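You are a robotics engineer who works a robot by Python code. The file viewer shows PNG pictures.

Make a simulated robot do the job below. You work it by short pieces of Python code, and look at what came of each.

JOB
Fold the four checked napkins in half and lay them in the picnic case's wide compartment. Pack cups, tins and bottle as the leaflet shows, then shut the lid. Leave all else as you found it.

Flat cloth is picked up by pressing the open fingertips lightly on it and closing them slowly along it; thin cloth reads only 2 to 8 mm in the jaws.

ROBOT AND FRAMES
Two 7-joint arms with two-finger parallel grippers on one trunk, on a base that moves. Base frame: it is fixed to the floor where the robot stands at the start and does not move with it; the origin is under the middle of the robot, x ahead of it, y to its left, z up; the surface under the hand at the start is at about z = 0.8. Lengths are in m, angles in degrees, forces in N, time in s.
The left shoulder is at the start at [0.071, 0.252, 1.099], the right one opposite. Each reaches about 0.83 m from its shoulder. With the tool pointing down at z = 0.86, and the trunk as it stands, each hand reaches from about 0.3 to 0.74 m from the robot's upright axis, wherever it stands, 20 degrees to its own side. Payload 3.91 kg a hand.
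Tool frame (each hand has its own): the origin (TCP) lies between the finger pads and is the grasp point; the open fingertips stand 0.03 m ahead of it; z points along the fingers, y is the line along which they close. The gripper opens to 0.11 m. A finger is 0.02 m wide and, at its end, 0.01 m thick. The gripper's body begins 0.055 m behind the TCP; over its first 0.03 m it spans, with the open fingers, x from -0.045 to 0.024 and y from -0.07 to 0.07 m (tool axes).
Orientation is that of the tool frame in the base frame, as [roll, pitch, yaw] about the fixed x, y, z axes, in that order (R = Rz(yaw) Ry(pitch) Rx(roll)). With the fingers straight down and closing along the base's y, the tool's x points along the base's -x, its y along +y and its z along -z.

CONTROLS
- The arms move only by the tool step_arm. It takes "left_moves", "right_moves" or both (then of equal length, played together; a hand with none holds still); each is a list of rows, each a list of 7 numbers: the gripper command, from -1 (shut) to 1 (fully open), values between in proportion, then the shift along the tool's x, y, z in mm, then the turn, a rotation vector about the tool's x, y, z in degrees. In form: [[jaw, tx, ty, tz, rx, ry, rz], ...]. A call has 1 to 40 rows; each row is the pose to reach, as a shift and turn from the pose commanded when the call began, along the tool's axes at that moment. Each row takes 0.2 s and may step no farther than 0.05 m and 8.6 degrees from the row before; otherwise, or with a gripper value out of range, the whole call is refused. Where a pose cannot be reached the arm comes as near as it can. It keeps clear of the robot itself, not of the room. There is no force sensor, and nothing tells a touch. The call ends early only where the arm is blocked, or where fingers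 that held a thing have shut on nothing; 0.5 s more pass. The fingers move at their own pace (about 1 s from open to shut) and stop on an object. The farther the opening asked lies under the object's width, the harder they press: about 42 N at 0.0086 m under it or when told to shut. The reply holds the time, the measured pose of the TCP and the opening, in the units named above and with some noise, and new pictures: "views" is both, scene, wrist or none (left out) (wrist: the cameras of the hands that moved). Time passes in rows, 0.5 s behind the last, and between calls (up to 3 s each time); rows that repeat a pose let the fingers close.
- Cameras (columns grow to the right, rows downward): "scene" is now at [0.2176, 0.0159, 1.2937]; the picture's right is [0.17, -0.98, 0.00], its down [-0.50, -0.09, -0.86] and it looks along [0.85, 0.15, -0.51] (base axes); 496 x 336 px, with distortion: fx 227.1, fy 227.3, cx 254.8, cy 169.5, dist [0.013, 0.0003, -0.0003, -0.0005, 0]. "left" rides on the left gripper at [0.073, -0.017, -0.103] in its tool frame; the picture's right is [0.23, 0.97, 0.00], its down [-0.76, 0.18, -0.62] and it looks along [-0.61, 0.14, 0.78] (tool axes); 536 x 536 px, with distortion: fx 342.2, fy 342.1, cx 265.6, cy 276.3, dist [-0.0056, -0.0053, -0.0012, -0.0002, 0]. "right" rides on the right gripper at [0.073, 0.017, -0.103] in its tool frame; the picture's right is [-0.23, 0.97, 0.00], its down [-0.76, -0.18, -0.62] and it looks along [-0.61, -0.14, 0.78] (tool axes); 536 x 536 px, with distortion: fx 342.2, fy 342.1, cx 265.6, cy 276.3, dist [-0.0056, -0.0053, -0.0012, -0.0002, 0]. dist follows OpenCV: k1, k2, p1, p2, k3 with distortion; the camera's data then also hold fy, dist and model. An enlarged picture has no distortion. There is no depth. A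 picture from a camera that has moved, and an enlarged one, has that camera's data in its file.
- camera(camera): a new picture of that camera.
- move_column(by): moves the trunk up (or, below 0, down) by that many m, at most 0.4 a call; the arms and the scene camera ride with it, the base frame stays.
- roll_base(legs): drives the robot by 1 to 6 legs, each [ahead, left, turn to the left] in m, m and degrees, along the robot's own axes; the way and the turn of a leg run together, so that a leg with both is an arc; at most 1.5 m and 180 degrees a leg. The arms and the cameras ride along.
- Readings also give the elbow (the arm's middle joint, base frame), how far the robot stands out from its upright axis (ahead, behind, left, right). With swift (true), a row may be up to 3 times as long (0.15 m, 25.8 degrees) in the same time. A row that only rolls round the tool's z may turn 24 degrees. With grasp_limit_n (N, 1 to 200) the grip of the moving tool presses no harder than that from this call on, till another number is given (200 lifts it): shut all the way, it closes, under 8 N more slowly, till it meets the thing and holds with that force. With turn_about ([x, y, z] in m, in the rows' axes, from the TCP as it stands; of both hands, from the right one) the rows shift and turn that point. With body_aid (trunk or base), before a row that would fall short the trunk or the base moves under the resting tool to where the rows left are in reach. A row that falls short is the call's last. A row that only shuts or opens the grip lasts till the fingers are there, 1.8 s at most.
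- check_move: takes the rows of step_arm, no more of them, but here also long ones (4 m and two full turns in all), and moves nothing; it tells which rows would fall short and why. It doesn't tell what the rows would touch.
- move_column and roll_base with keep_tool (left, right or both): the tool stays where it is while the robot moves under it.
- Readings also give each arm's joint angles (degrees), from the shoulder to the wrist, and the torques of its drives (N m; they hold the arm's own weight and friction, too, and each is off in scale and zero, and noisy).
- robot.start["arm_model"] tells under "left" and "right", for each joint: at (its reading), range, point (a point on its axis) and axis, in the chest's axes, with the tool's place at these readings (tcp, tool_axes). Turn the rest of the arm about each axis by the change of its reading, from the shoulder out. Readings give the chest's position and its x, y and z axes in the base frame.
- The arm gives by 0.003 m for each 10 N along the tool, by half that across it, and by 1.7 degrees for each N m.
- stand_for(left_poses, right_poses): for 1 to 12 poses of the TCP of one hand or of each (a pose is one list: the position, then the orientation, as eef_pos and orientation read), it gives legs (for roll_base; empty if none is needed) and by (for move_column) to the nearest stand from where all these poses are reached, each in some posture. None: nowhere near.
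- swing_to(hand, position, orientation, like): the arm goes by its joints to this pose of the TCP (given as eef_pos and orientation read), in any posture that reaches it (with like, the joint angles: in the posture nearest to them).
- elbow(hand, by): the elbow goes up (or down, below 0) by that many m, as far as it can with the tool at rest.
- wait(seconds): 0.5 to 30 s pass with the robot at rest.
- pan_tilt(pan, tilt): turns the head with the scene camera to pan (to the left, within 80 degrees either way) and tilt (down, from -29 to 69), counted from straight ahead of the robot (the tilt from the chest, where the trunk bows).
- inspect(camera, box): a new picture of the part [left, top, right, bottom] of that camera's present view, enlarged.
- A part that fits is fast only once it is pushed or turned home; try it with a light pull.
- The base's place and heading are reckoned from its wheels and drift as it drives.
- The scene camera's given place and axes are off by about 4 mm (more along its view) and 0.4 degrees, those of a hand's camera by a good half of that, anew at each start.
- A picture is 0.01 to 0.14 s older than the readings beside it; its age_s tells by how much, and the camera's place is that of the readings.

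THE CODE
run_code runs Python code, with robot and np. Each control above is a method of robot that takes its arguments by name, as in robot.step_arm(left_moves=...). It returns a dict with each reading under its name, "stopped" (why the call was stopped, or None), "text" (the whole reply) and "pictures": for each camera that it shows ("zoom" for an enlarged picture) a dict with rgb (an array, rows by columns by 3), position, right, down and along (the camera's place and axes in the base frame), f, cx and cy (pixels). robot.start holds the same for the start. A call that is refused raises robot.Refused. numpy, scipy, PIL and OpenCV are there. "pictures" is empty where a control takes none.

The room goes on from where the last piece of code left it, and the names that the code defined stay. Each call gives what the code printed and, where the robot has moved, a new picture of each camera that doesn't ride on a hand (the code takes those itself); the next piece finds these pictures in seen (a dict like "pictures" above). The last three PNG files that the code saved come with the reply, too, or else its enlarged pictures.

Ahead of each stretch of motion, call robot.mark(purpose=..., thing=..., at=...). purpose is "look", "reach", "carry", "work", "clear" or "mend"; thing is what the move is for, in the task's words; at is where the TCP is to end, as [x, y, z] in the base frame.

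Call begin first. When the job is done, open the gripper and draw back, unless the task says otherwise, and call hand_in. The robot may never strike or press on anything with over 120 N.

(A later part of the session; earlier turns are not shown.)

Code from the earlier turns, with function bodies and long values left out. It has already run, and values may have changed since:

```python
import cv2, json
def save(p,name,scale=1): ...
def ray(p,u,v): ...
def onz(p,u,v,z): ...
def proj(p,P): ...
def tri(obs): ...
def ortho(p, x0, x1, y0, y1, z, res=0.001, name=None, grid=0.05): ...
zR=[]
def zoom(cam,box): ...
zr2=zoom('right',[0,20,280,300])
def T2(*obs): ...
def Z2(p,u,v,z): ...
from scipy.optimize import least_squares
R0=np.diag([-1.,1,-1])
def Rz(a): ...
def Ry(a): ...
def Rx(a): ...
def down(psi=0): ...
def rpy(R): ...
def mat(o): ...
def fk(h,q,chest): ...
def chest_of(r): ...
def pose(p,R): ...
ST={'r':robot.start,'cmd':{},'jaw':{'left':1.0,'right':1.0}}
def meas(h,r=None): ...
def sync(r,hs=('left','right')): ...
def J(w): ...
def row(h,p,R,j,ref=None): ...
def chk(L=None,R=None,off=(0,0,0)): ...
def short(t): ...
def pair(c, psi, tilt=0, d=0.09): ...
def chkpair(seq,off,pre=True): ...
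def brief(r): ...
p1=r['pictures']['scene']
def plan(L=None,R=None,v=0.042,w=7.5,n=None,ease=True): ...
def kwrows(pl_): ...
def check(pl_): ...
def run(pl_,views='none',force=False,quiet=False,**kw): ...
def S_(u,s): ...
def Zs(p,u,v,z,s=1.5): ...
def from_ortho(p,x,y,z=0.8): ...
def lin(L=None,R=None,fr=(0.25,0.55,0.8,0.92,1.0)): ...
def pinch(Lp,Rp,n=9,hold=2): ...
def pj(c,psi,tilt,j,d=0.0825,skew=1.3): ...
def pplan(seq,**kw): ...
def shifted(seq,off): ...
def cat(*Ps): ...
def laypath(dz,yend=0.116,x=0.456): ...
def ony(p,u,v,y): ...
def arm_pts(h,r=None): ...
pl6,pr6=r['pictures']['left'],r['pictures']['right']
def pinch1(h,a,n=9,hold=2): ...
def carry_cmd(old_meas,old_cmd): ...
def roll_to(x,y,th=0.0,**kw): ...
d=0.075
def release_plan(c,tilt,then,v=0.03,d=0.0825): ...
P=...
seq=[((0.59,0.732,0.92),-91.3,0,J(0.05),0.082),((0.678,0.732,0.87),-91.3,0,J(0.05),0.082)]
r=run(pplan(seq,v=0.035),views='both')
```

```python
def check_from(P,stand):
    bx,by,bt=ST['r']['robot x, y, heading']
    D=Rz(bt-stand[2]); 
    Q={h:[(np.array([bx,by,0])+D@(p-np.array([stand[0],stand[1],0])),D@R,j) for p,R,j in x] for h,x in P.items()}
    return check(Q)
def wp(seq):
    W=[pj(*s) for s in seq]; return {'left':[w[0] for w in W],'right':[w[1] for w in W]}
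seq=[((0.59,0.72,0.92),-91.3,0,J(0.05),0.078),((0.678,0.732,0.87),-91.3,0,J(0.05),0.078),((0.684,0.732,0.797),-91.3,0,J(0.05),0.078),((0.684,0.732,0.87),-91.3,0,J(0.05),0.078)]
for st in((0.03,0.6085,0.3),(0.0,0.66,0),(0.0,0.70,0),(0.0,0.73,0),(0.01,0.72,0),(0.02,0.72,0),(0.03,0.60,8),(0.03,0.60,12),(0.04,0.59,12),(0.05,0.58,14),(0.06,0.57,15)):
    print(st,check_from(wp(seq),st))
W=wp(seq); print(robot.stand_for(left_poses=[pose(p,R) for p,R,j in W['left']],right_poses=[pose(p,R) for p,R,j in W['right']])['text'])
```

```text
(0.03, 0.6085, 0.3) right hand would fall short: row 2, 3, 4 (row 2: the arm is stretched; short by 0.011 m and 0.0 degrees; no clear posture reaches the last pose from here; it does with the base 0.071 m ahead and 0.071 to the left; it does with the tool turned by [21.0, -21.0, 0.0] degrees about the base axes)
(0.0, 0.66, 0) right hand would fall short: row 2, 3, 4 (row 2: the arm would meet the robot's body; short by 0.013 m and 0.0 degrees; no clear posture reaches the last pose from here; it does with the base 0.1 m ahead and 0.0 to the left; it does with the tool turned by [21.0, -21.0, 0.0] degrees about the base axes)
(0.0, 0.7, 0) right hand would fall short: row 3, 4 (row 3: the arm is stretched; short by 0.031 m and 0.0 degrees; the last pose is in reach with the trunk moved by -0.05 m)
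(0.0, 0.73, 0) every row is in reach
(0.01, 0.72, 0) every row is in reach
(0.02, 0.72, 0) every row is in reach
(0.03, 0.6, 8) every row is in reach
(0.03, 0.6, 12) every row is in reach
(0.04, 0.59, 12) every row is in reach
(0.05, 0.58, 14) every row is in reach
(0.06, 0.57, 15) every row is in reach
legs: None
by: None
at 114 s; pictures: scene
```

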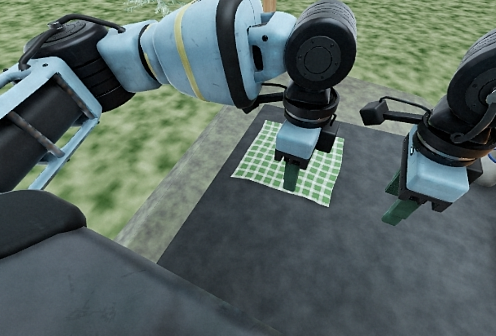

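```python
r=roll_to(0.035,0.59,11)
assert not r['stopped']
seq=[((0.59,0.715,0.92),-88,0,J(0.05),0.082),((0.678,0.732,0.87),-91.3,0,J(0.05),0.08)]
r=run(pplan(seq,v=0.035),views='both')
pl6,pr6=r['pictures']['left'],r['pictures']['right']
ortho(pl6,0.52,0.86,0.68,0.92,0.803,name='o1.png',res=0.0004,grid=0.02)
ortho(pr6,0.52,0.86,0.52,0.76,0.797,name='o2.png',res=0.0004,grid=0.02)
```

```text
t 115.3 stopped None base [0.0402, 0.5973, 10.8] chest [0.0913, 0.6044, 1.1092]
  left [0.4765, 0.7617, 0.9721] [-179.8, -0.1, 100.9] w 0.0502 q [121.3, 26.7, -81.0, 106.5, 94.3, -99.0, -9.7] tq [11.97, 0.0, 10.81, -0.82, 0.04, -0.15, 0.12]
  right [0.5072, 0.6007, 0.9668] [179.9, -0.2, 100.9] w 0.0486 q [143.6, 25.4, -108.3, 107.1, -71.4, 76.8, -13.9] tq [15.7, -0.11, 7.31, -0.7, -0.11, -0.02, 0.12]
t 117.5 stopped None base [0.0402, 0.5973, 10.8] chest [0.0909, 0.6041, 1.11]
  left [0.6779, 0.812, 0.9017] [-180.0, -0.1, 89.8] w 0.0502 q [117.2, 5.1, -84.9, 41.8, 84.6, -91.4, -64.5] tq [15.62, 0.55, 6.67, 0.18, -0.09, 0.02, 0.16]
  right [0.6777, 0.6517, 0.8973] [-179.9, -0.3, 90.0] w 0.0486 q [127.6, 6.0, -110.2, 53.9, -71.8, 79.2, -34.4] tq [20.55, 0.08, 4.83, -1.45, -0.13, -0.05, 0.17]
  err left [-0.1  0.  -0.3]
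  err right [-0.3 -0.3  0.3]
at 117 s; pictures: scene, o1.png, o2.png
```

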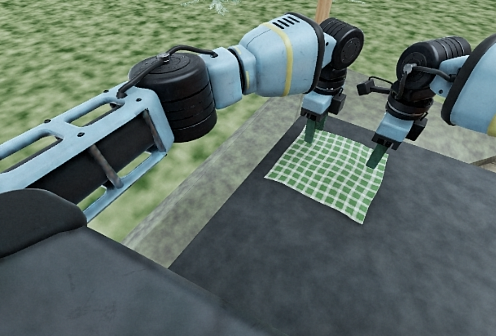

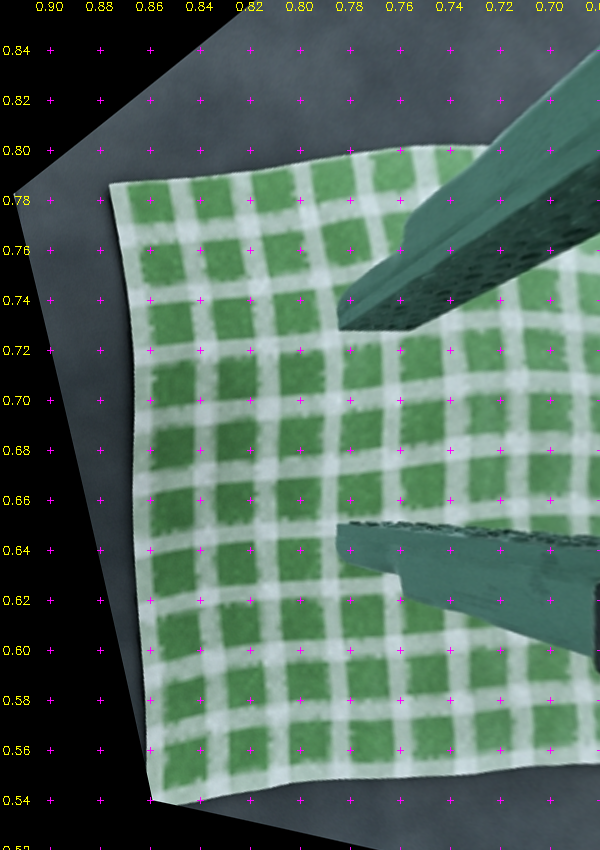

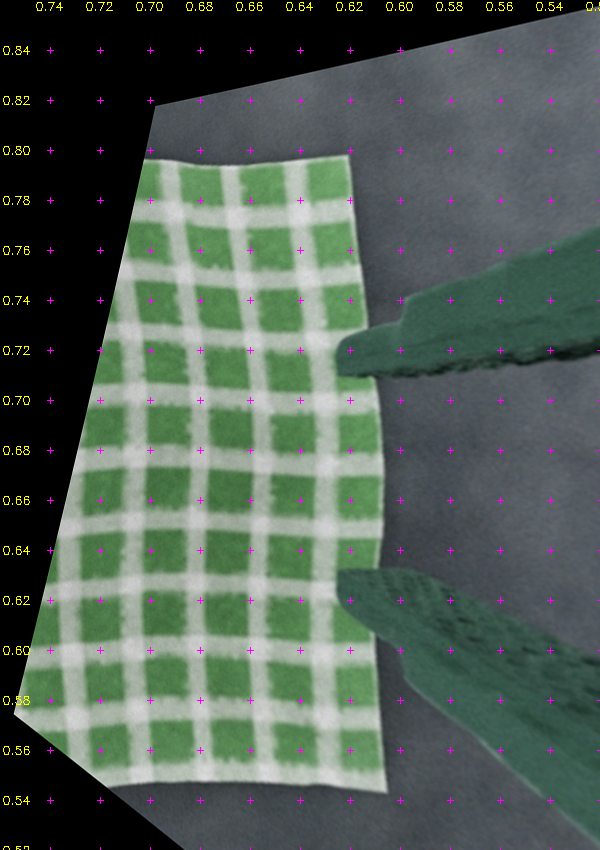

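```python
Lp=((0.669,0.820,0.829),down(-90)); Rp=((0.671,0.655,0.822),down(-90))
P1=lin(L=Lp+(J(0.05),),R=Rp+(J(0.05),),fr=(0.2,0.55,0.8,0.93,1.0,1.0))
r=run(P1)
robot.mark(purpose='work',thing='green napkin: pinch on its middle line to fold it',at=list(Lp[0]))
e=[(meas(h)[0]-ST['cmd'][h][0])[2] for h in('left','right')]
if min(e)>0.0015:
    adj=[x-0.0033 for x in e]
    Lp=(np.array(Lp[0])+[0,0,adj[0]],Lp[1]); Rp=(np.array(Rp[0])+[0,0,adj[1]],Rp[1])
    pre={'left':[(np.array(Lp[0]),Lp[1],J(0.05))],'right':[(np.array(Rp[0]),Rp[1],J(0.05))]}
    r=run(cat(pre,pinch(Lp,Rp)),views='wrist')
    save(r['pictures']['left'],'l.png',1.2);save(r['pictures']['right'],'r.png',1.2)
    z=zoom('scene',[250,120,400,230]); ortho(z,0.52,0.84,0.57,0.90,0.803,name='o2.png',res=0.0005,grid=0.02)
```

```text
t 118.8 stopped None base [0.0402, 0.5973, 10.8] chest [0.0903, 0.6041, 1.1103]
  left [0.6691, 0.8198, 0.8327] [179.8, -0.2, 89.8] w 0.0498 q [110.5, 7.2, -85.5, 44.7, 81.0, -85.8, -63.7] tq [12.65, 0.59, 5.47, 0.13, 0.01, -0.32, 0.03]
  right [0.671, 0.6547, 0.8256] [180.0, -0.4, 90.0] w 0.0486 q [120.9, 5.0, -112.0, 53.0, -75.2, 73.1, -33.5] tq [16.59, -0.29, 3.46, -0.29, -0.1, 0.44, 0.06]
  err left [ 0.1 -0.2  3.7]
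  err right [ 0.  -0.3  3.6]
t 122.9 stopped None base [0.0402, 0.5973, 10.8] chest [0.0902, 0.6041, 1.1101]
  left [0.6688, 0.8196, 0.8326] [179.9, -0.1, 89.8] w 0.0019 q [110.5, 7.2, -85.4, 44.5, 81.0, -85.9, -63.8] tq [13.38, 0.4, 5.54, -0.06, -0.35, 0.15, 0.12]
  right [0.6698, 0.6564, 0.8253] [179.9, -0.1, 90.3] w 0.0019 q [120.9, 4.7, -112.1, 53.0, -75.4, 73.2, -33.5] tq [17.98, 0.57, 3.06, -0.6, -0.38, 0.33, 0.18]
  err left [-0.2 -0.4  3.2]
  err right [-1.2  1.4  3. ]
at 123 s; pictures: scene, l.png, r.png, o2.png
```

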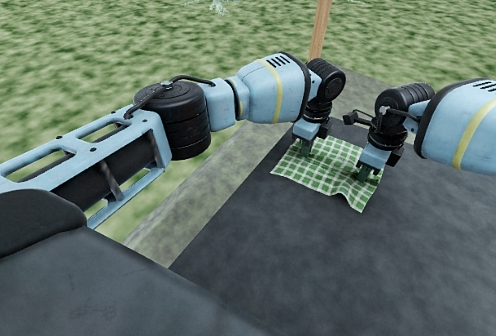

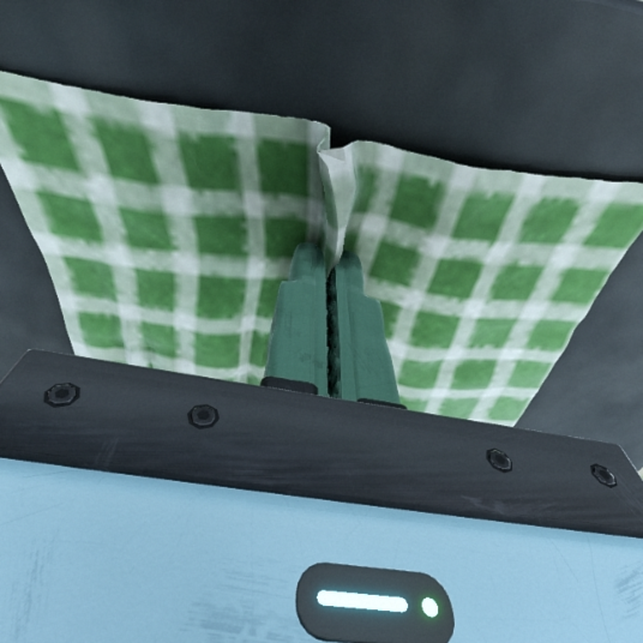

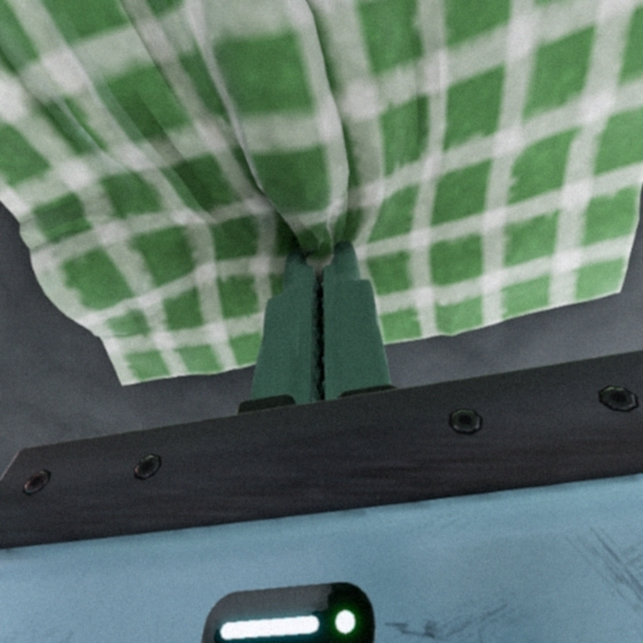

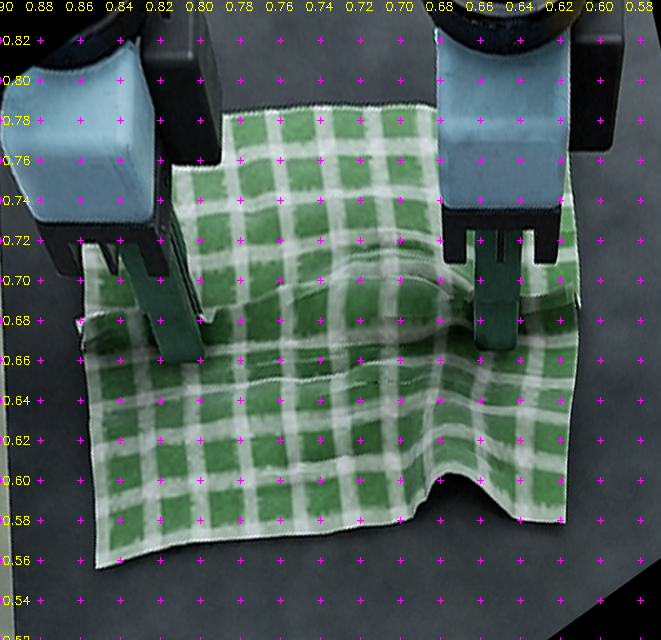

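```python
robot.mark(purpose='work',thing='green napkin: lift by the middle line so it folds in half',at=[0.40,0.72,1.017])
seq=[((0.669,0.737,0.87),-91.3,0,-1,0.080),((0.655,0.737,0.95),-88,0,-1,0.079),((0.57,0.735,0.985),-52,0,-1,0.078),((0.478,0.737,0.985),10.8,0,-1,0.077)]
r=run(pplan(seq,v=0.028),views='both')
save(r['pictures']['left'],'l.png',1.2);save(r['pictures']['right'],'r.png',1.2)
save(zoom('scene',[220,150,380,300]),'z.png',2)
```

```text
t 127.6 stopped None base [0.0402, 0.5973, 10.8] chest [0.0906, 0.604, 1.1121]
  left [0.4029, 0.721, 1.0165] [180.0, 0.1, -167.7] w 0.0019 q [128.7, 24.0, -80.2, 117.9, 103.6, -97.9, 96.9] tq [10.7, -0.08, 9.95, -0.57, 0.87, 0.18, 0.17]
  right [0.552, 0.7528, 1.0119] [179.8, -0.2, -167.7] w 0.0019 q [135.0, -1.2, -95.1, 67.0, -73.5, 90.9, -113.7] tq [18.16, 2.56, 6.18, -1.77, -0.72, -0.4, 0.02]
  err left [ 0.1893  0.1406 -0.5   ]
  err right [-1.2893 -0.3406 -0.1   ]
at 128 s; pictures: scene, l.png, r.png, z.png
```

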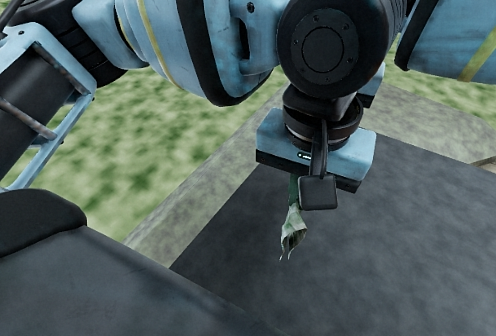

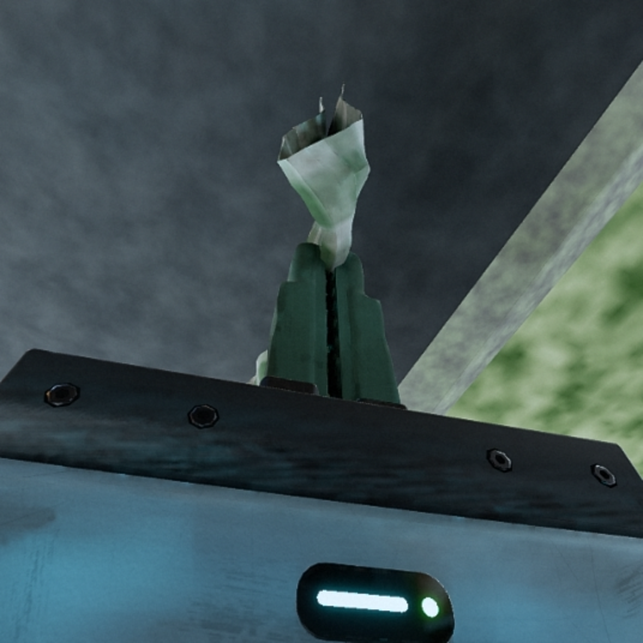

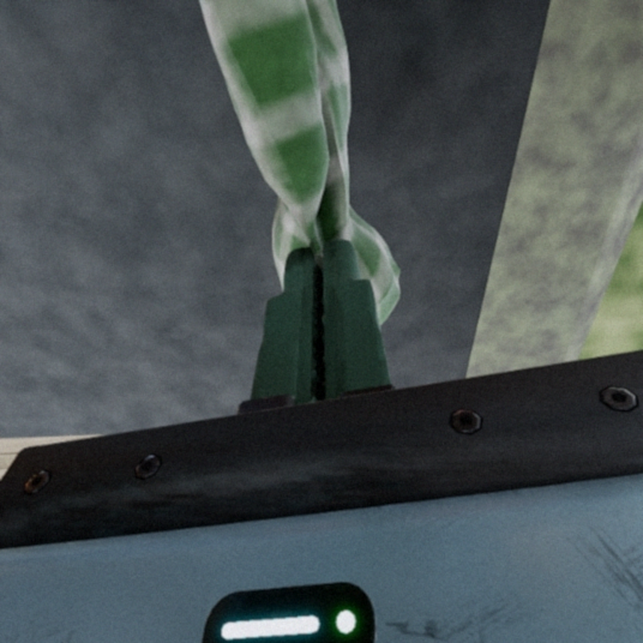

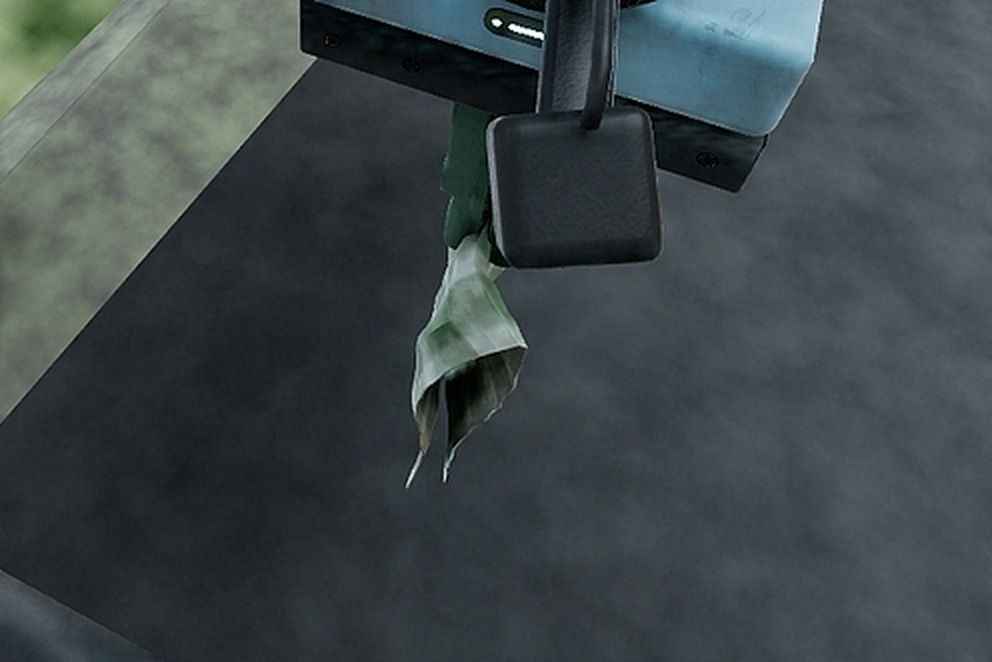

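```python
def roll_to(x,y,th=0.0,**kw):
    bx,by,bt=ST['r']['robot x, y, heading']; a=np.radians(th-bt)
    k=1 if abs(a)<1e-3 else (a/2)/np.sin(a/2)
    d=k*Rz(-(bt+th)/2)@np.array([x-bx,y-by,0])
    r=robot.roll_base(legs=[[float(d[0]),float(d[1]),float(th-bt)]],**kw); sync(r); brief(r); return r
robot.mark(purpose='carry',thing='green napkin',at=[0.38,0.105,0.865])
r=roll_to(0.0,0.18)
pl3=robot.camera(camera='left')['pictures']['left']; pr3=robot.camera(camera='right')['pictures']['right']
ortho(pl3,0.24,0.66,0.0,0.36,0.86,name='o1.png',res=0.0006,grid=0.02)
ortho(pr3,0.40,0.70,0.0,0.36,0.86,name='o2.png',res=0.0006,grid=0.02)
```

```text
t 132.1 stopped None base [0.0013, 0.1802, 0.5] chest [0.0525, 0.1778, 1.1121]
  left [0.3808, 0.2371, 1.0168] [-180.0, 0.2, -178.0] w 0.0019 q [128.7, 24.1, -80.2, 117.9, 103.7, -97.9, 96.9] tq [10.45, 0.48, 10.21, -0.6, 0.8, 0.14, 0.07]
  right [0.5332, 0.2413, 1.0123] [179.7, -0.1, -178.0] w 0.0019 q [135.0, -1.2, -95.1, 67.0, -73.5, 90.9, -113.8] tq [18.66, 1.61, 6.02, -2.1, -0.71, -0.28, 0.15]
at 132 s; pictures: scene, o1.png, o2.png
```

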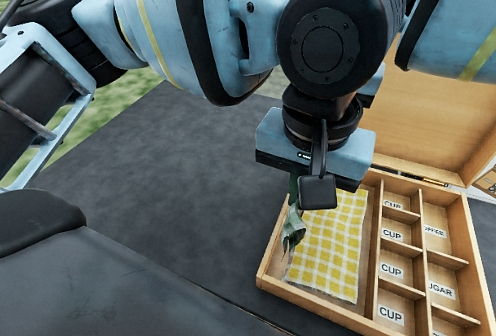

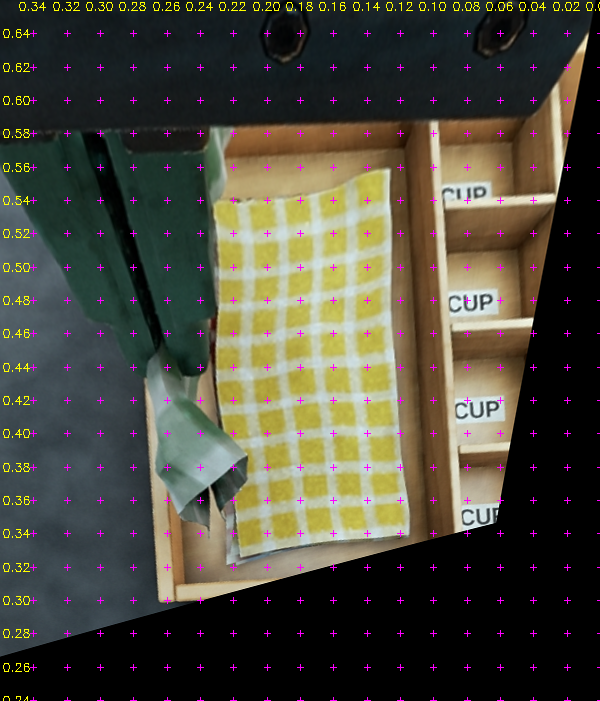

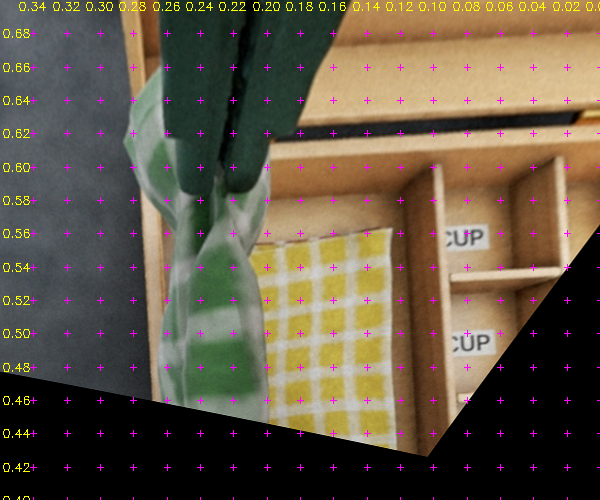

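```python
d=0.0755
seq=[(np.array(s[0])+[0,0.004,0],)+s[1:]+(d,) for s in laypath(0.013,yend=0.117,x=0.458)]
r=run(pplan(seq,v=0.017),views='wrist')
save(r['pictures']['left'],'l.png',1.3);save(r['pictures']['right'],'r.png',1.3)
save(zoom('scene',[230,150,410,320]),'z.png',2)
```

```text
t 136.7 stopped None base [0.0013, 0.1805, 0.5] chest [0.0529, 0.1785, 1.1119]
  left [0.3835, 0.1076, 0.8639] [155.1, 0.4, -178.7] w 0.0019 q [121.4, -13.3, -103.1, 83.9, 96.0, -101.5, 97.4] tq [10.0, 0.05, 10.74, 0.17, 0.95, -0.24, 0.15]
  right [0.5326, 0.1101, 0.8588] [154.9, -0.2, -178.5] w 0.0019 q [115.0, 32.9, -95.7, 94.4, -80.7, 60.6, -123.4] tq [18.2, -0.03, 8.59, 0.46, -0.24, -0.93, 0.02]
  err left [ 0.6929  0.9882 -0.2892]
  err right [-1.1682  0.0624 -0.3892]
at 137 s; pictures: scene, l.png, r.png, z.png
```

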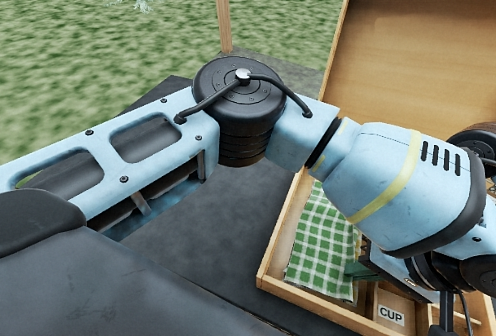

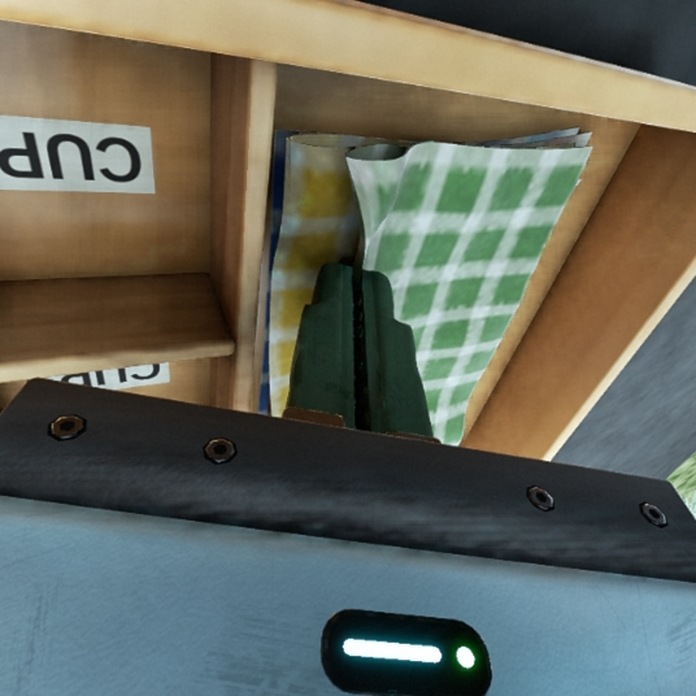

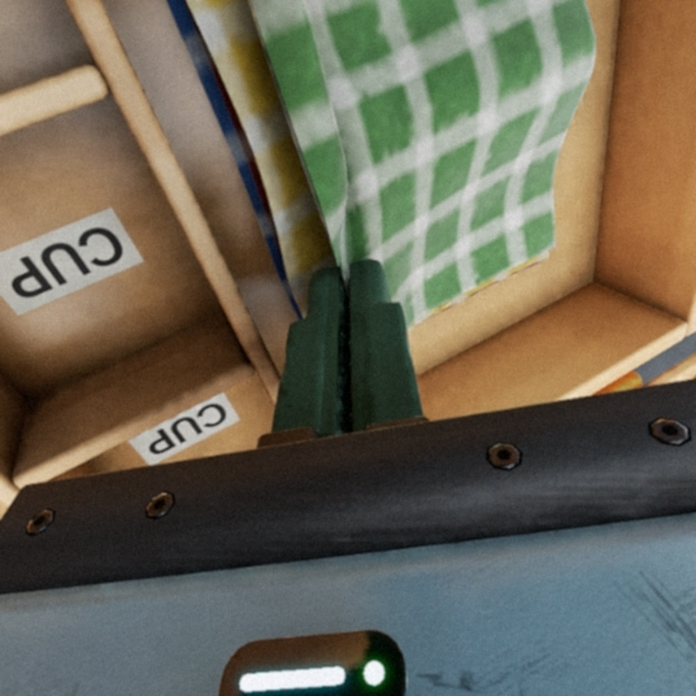

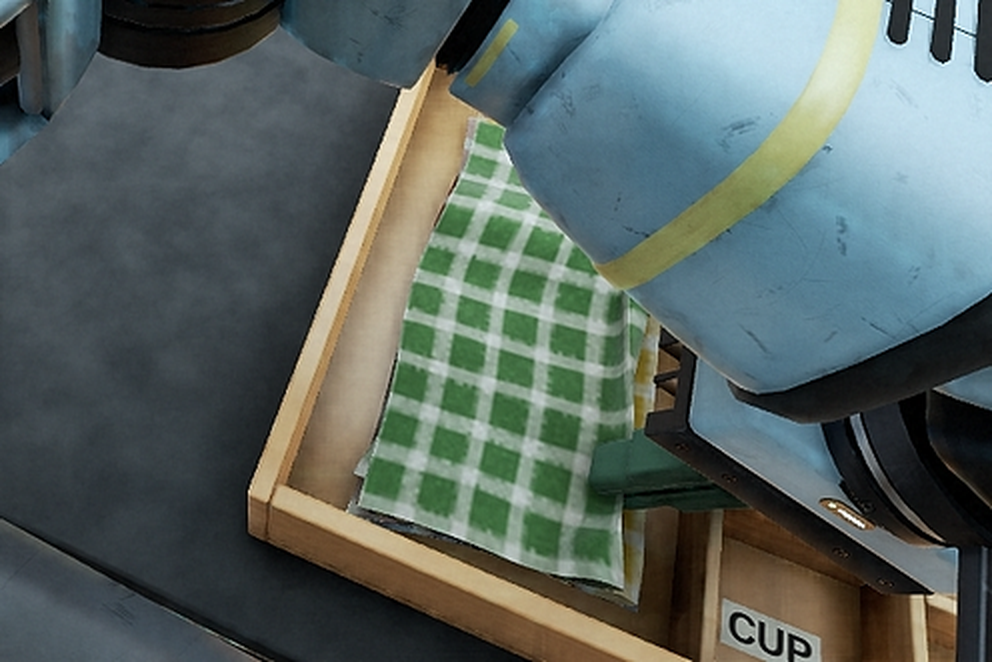

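```python
def tool(az,t):
    # fingers lean t degrees from straight down toward azimuth az; closing line level; camera on the low/near side
    return Rz(az)@Ry(-t)@R0
print(tool(-60,40)[:,2])
robot.mark(purpose='clear',thing='green napkin',at=[0.48,0.40,1.0])
d=0.0755; c=np.array([0.458,0.121,0.835])
a=pj(c,0,25,J(0.016),d); first={'left':[a[0]]*3,'right':[a[1]]*3}
keep=dict(ST['jaw']); ST['jaw']={'left':J(0.016),'right':J(0.016)}
w1=pj(c+[0,-0.004,0.03],0,20,J(0.016),d); w2=pj((0.452,0.14,0.905),0,9,J(0.03),0.08)
P=plan(L=[w1[0],w2[0],((0.42,0.29,0.985),tool(-20,8),J(0.07)),((0.50,0.42,1.0),tool(-55,25),J(0.09))],
       R=[w1[1],w2[1],((0.51,0.04,0.985),down(0),J(0.06)),((0.44,-0.06,1.02),down(0),J(0.09))],v=0.038); ST['jaw']=keep
r=run(cat(first,P),views='both')
save(r['pictures']['left'],'l.png',1.3);save(r['pictures']['right'],'r.png',1.3)
save(zoom('scene',[250,160,400,320]),'z.png',2)
```

```text
[ 0.3214 -0.5567 -0.766 ]
t 141.9 stopped None base [0.0014, 0.1805, 0.5] chest [0.0528, 0.1782, 1.1126]
  left [0.5004, 0.421, 0.9996] [179.9, 24.9, 125.1] w 0.0889 q [120.8, 61.3, -79.1, 114.6, 96.2, -75.8, -1.5] tq [9.9, 0.01, 10.67, -0.79, 0.04, 0.34, 0.13]
  right [0.4406, -0.0602, 1.0201] [-179.9, -0.1, -179.8] w 0.0908 q [141.8, 53.8, -97.3, 117.5, -73.4, 93.7, -116.2] tq [12.59, -2.56, 6.33, -0.95, -0.09, 0.13, 0.06]
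  err left [ 0.4  1.  -0.4]
  err right [ 0.6 -0.2  0.1]
at 142 s; pictures: scene, l.png, r.png, z.png
```

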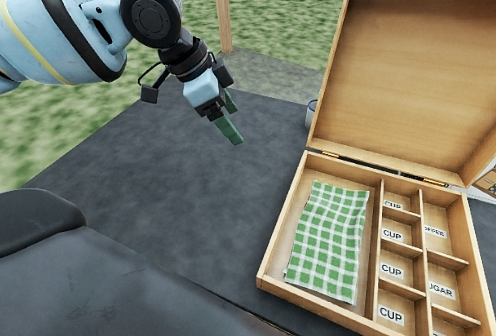

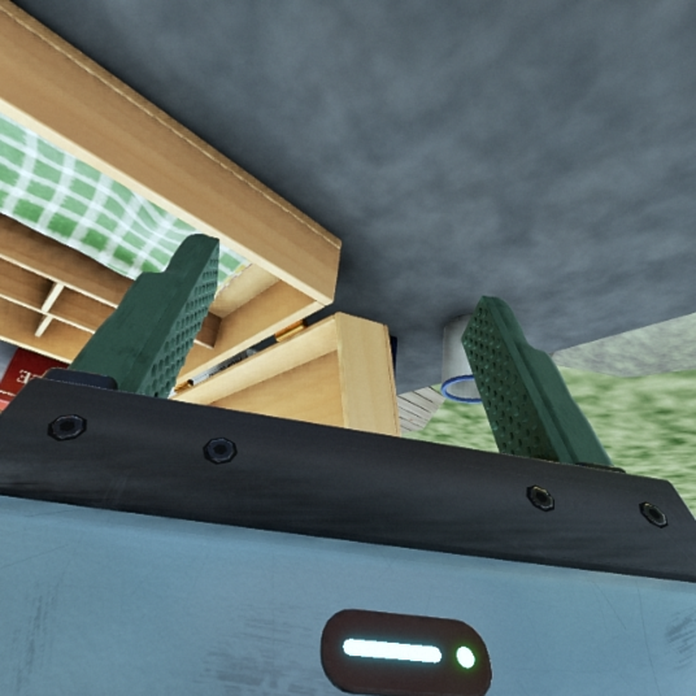

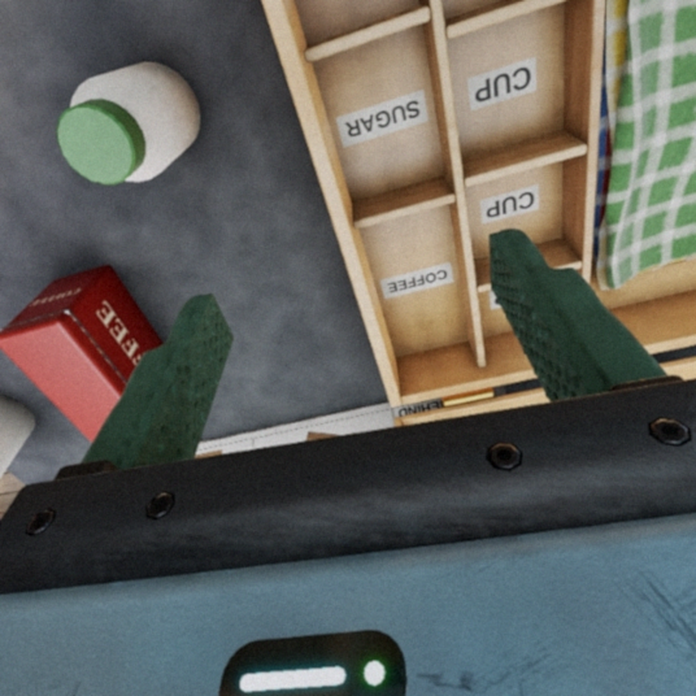

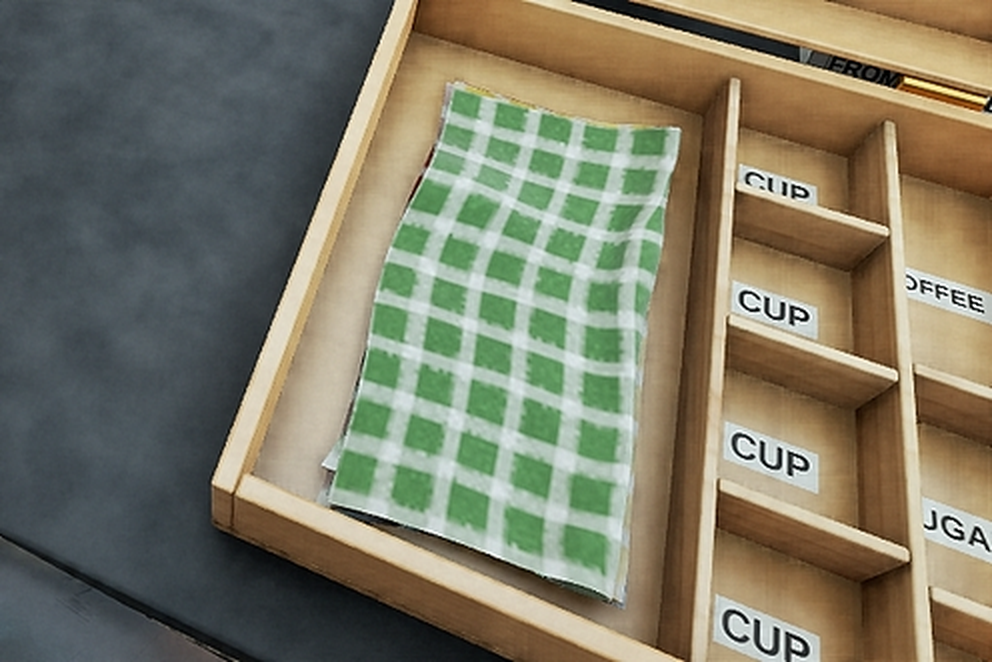

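```python
pl8=r['pictures']['left']; pr8=r['pictures']['right']; ps8=r['pictures']['scene']
zl8=zoom('left',[230,170,430,370]); save(zl8,'z1.png',2)
zs8=zoom('scene',[270,0,400,180]); save(zs8,'z2.png',2)
ortho(ps8,0.27,0.66,-0.12,0.30,0.84,name='o1.png',res=0.0005,grid=0.02)
```

```text
at 142 s; pictures: z1.png, z2.png, o1.png
```

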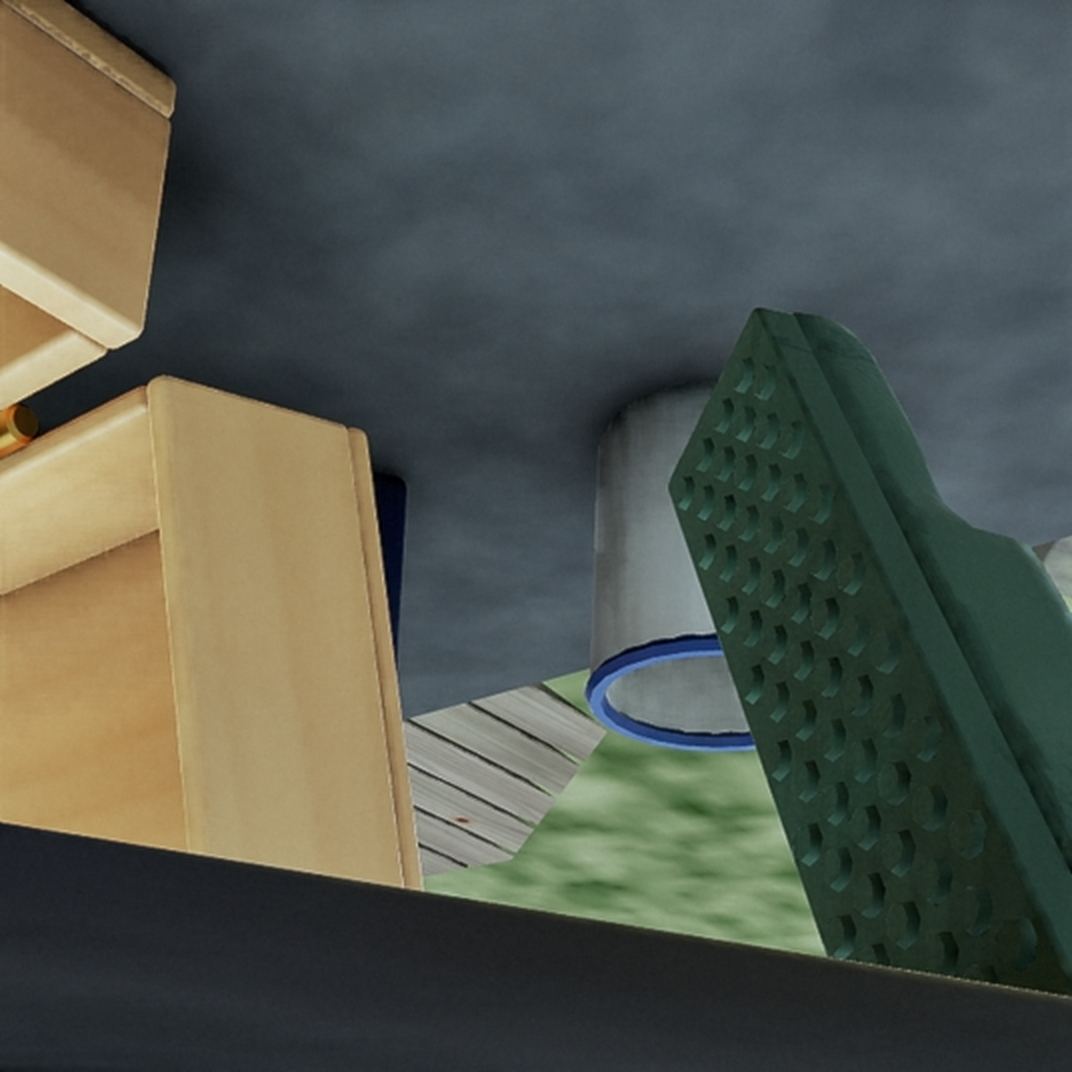

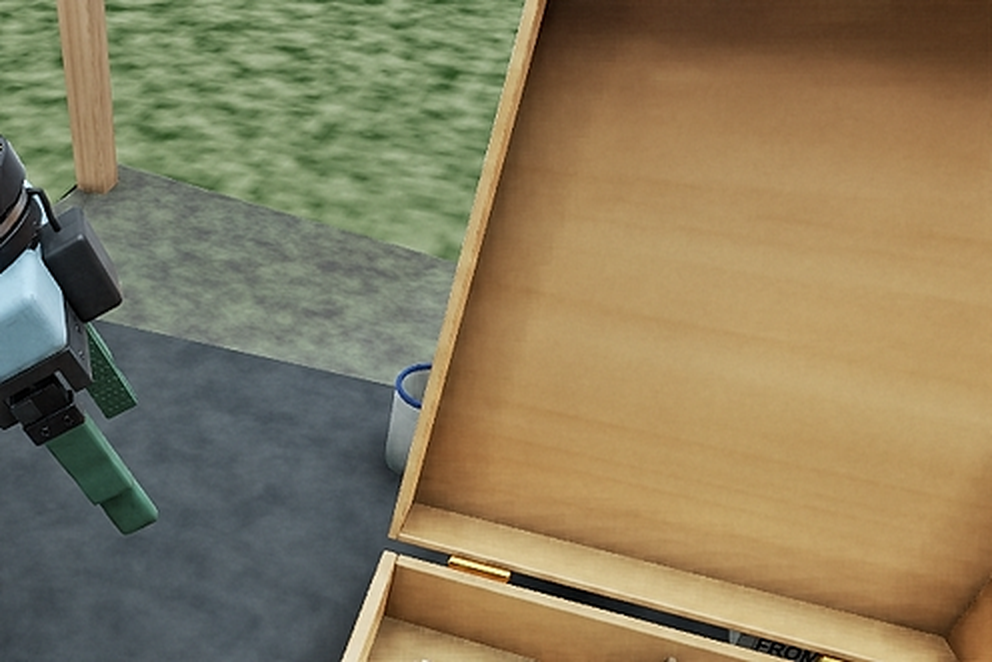

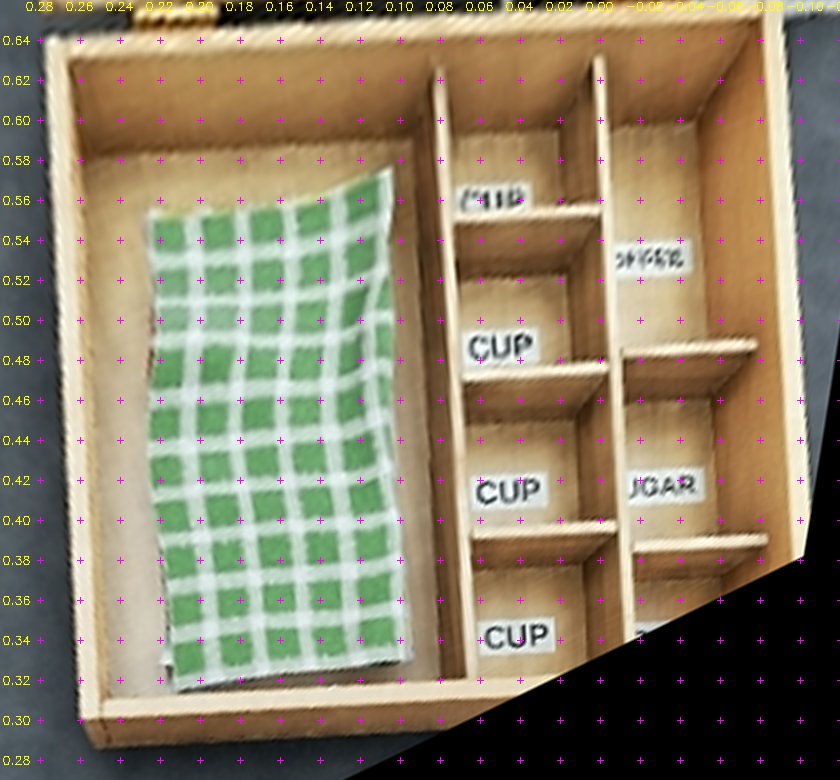

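```python
def ony2(p,u,v,y): return ony(p,(u+.5)/2-.5,(v+.5)/2-.5,y)
print('tin corner',Z2(zl8,405,480,0.803))
print('case rear-left bottom',Z2(zl8,175,85,0.803))
for y in(0.27,0.275):
    print(y,'case top',ony2(zl8,142,335,y),'case bot',ony2(zl8,175,85,y),'lid front bottom',ony2(zl8,163,376,y),'lid back bottom',ony2(zl8,366,430,y),'back up',ony2(zl8,424,888,y),'front up',ony2(zl8,190,852,y))
# cup rim
def fit_rim(obs,x0):
    def res(x):
        out=[]
        for p,pts in obs:
            for u,v in pts:
                q=onz(p,u,v,x[2]); out.append(np.hypot(q[0]-x[0],q[1]-x[1])-x[3])
        return out
    s=least_squares(res,x0); return s.x,np.abs(s.fun).max()
def rim_pts(p,box=None):
    im=p['rgb'].astype(int); r_,g_,b_=im[...,0],im[...,1],im[...,2]
    m=(b_>r_+45)&(b_>g_+25)&(b_>90)
    if box is not None:
        mm=np.zeros_like(m); mm[box[1]:box[3],box[0]:box[2]]=True; m&=mm
    v,u=np.nonzero(m); return np.stack([u,v],1).astype(float)
def rays(p,uv):
    fx=p['f']; fy=p.get('fy',fx); K=np.array([[fx,0,p['cx']],[0,fy,p['cy']],[0,0,1.]])
    d=p.get('dist',None); xy=cv2.undistortPoints(np.array(uv,float).reshape(-1,1,2),K,np.zeros(5) if d is None else np.array(d,float)).reshape(-1,2)
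    return xy[:,:1]*p['right']+xy[:,1:]*p['down']+p['along']
def onzs(p,uv,z):
    w=rays(p,uv); return p['position']+w*((z-p['position'][2])/w[:,2:])
def circ(P):
    A=np.c_[2*P[:,0],2*P[:,1],np.ones(len(P))]; s=np.linalg.lstsq(A,P[:,0]**2+P[:,1]**2,rcond=None)[0]
    x=least_squares(lambda x:np.hypot(P[:,0]-x[0],P[:,1]-x[1])-x[2],[s[0],s[1],np.sqrt(s[2]+s[0]**2+s[1]**2)],loss='soft_l1',f_scale=0.002).x
    return x
# right-hand cups from the start pictures
for z in(0.87,0.875,0.88,0.885):
    print(z,'cup1',circ(onzs(zr2,rim_pts(zr2,[20,160,140,275]),z)),circ(onzs(zR[1],rim_pts(zR[1],[305,190,380,245]),z)),
      'cup2',circ(onzs(zr2,rim_pts(zr2,[140,410,225,480]),z)),circ(onzs(zR[1],rim_pts(zR[1],[222,100,282,142]),z)))
    print('   cup4',circ(onzs(p1,rim_pts(p1,[385,112,422,140]),z)),circ(onzs(zl8,rim_pts(zl8,[285,310,385,380]),z)))
```

```text
tin corner [0.7722 0.2228 0.803 ]
case rear-left bottom [0.6169 0.2808 0.803 ]
0.27 case top [0.6262 0.27   0.8558] case bot [0.6265 0.27   0.7901] lid front bottom [0.6331 0.27   0.8618] lid back bottom [0.6976 0.27   0.8415] back up [0.7256 0.27   0.9416] front up [0.6541 0.27   0.9556]
0.275 case top [0.6217 0.275  0.8603] case bot [0.622 0.275 0.796] lid front bottom [0.6286 0.275  0.8662] lid back bottom [0.6916 0.275  0.8463] back up [0.719  0.275  0.9443] front up [0.649  0.275  0.9579]
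0.87 cup1 [ 0.3961 -0.455   0.0298] [ 0.3965 -0.4617  0.0301] cup2 [ 0.5861 -0.4832  0.0295] [ 0.5888 -0.4899  0.0299]
   cup4 [0.8099 0.2656 0.0301] [0.8131 0.2947 0.0305]
0.875 cup1 [ 0.3954 -0.4515  0.0295] [ 0.3939 -0.4563  0.0297] cup2 [ 0.5835 -0.4794  0.0292] [ 0.5838 -0.4841  0.0296]
   cup4 [0.8022 0.2676 0.0297] [0.803  0.3    0.0297]
0.88 cup1 [ 0.3948 -0.4481  0.0291] [ 0.3913 -0.4509  0.0293] cup2 [ 0.5809 -0.4757  0.0288] [ 0.5788 -0.4784  0.0292]
   cup4 [0.7945 0.2695 0.0293] [0.7929 0.3053 0.0289]
0.885 cup1 [ 0.3942 -0.4446  0.0288] [ 0.3887 -0.4455  0.029 ] cup2 [ 0.5782 -0.4719  0.0285] [ 0.5737 -0.4726  0.0288]
   cup4 [0.7868 0.2715 0.029 ] [0.7828 0.3106 0.0281]
at 142 s; pictures: none, as the robot has not moved
```

```python
def W(*a): return [(np.array(p,float),R,0.) for p,R in a]
cup4=np.array([0.797,0.295,0.864])
for az,t in((-70,35),(-60,40),(-75,30)):
  Rg=tool(az,t)
  path={'left':W((cup4-0.11*Rg[:,2]+[-0.03,0.02,0],Rg),(cup4-0.07*Rg[:,2],Rg),(cup4,Rg),(cup4+[0,0.06,0.03],Rg),((0.62,0.40,0.96),tool(az/2,t)),((0.52,0.2,0.96),tool(0,t)),((0.575,0.04,0.94),tool(2,t)),((0.575,0.04,0.87),tool(2,t)))}
  for st in((0.06,0.15,0),(0.09,0.18,0),(0.09,0.12,0),(0.12,0.15,0)):
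    print(az,t,st,check_from(path,st))
```

```text
-70 35 (0.06, 0.15, 0) every row is in reach
-70 35 (0.09, 0.18, 0) every row is in reach
-70 35 (0.09, 0.12, 0) every row is in reach
-70 35 (0.12, 0.15, 0) every row is in reach
-60 40 (0.06, 0.15, 0) every row is in reach
-60 40 (0.09, 0.18, 0) every row is in reach
-60 40 (0.09, 0.12, 0) every row is in reach
-60 40 (0.12, 0.15, 0) every row is in reach
-75 30 (0.06, 0.15, 0) left hand would fall short: row 3, 4 (row 3: the arm is stretched; short by 0.022 m and 0.0 degrees; another posture of the arm reaches the last pose)
-75 30 (0.09, 0.18, 0) every row is in reach
-75 30 (0.09, 0.12, 0) every row is in reach
-75 30 (0.12, 0.15, 0) every row is in reach
at 142 s; pictures: scene
```

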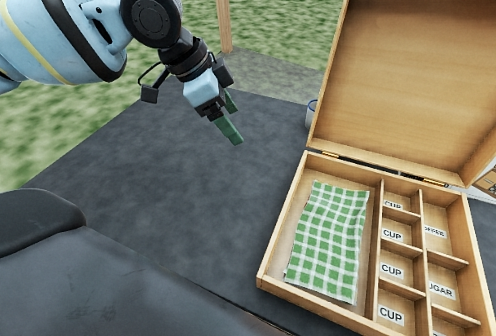

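```python
robot.mark(purpose='reach',thing='cup behind the lid',at=list(cup4))
r=roll_to(0.075,0.165,0); assert not r['stopped']
Rg=tool(-70,35)
P=plan(L=[((0.68,0.43,0.985),tool(-66,31),J(0.1)),(cup4-0.11*Rg[:,2]+[-0.003,0.02,0],Rg,J(0.1))],v=0.035)
r=run(P,views='both')
pl9=r['pictures']['left']; save(pl9,'l.png',1.5)
zl9=zoom('left',[130,100,430,400]); save(zl9,'z.png',2)
```

```text
t 143.3 stopped None base [0.0736, 0.1618, 0.2] chest [0.1266, 0.1619, 1.1127]
  left [0.5761, 0.4013, 0.9995] [179.9, 24.8, 124.7] w 0.0889 q [120.8, 61.3, -79.1, 114.7, 96.2, -75.8, -1.5] tq [9.48, -0.06, 11.0, -0.98, 0.09, 0.36, 0.08]
  right [0.5127, -0.0793, 1.0196] [-179.9, -0.1, 179.8] w 0.0908 q [141.8, 53.8, -97.3, 117.5, -73.4, 93.7, -116.2] tq [13.37, -2.75, 6.68, -0.61, -0.04, 0.22, 0.09]
t 145.6 stopped None base [0.0739, 0.1617, 0.2] chest [0.1262, 0.1619, 1.1123]
  left [0.7719, 0.3737, 0.9544] [-179.8, 35.0, 110.2] w 0.0988 q [113.9, 31.5, -75.4, 55.1, 105.7, -73.4, -50.0] tq [14.6, 1.0, 8.98, 1.29, 0.43, 0.4, 0.15]
  right [0.5123, -0.0792, 1.0201] [-179.9, -0.1, 179.8] w 0.0908 q [141.9, 53.8, -97.2, 117.5, -73.4, 93.8, -116.2] tq [12.61, -2.26, 6.95, -1.09, -0.09, -0.02, 0.1]
  err left [-0.5208 -0.5884  0.2933]
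at 146 s; pictures: scene, l.png, z.png
```

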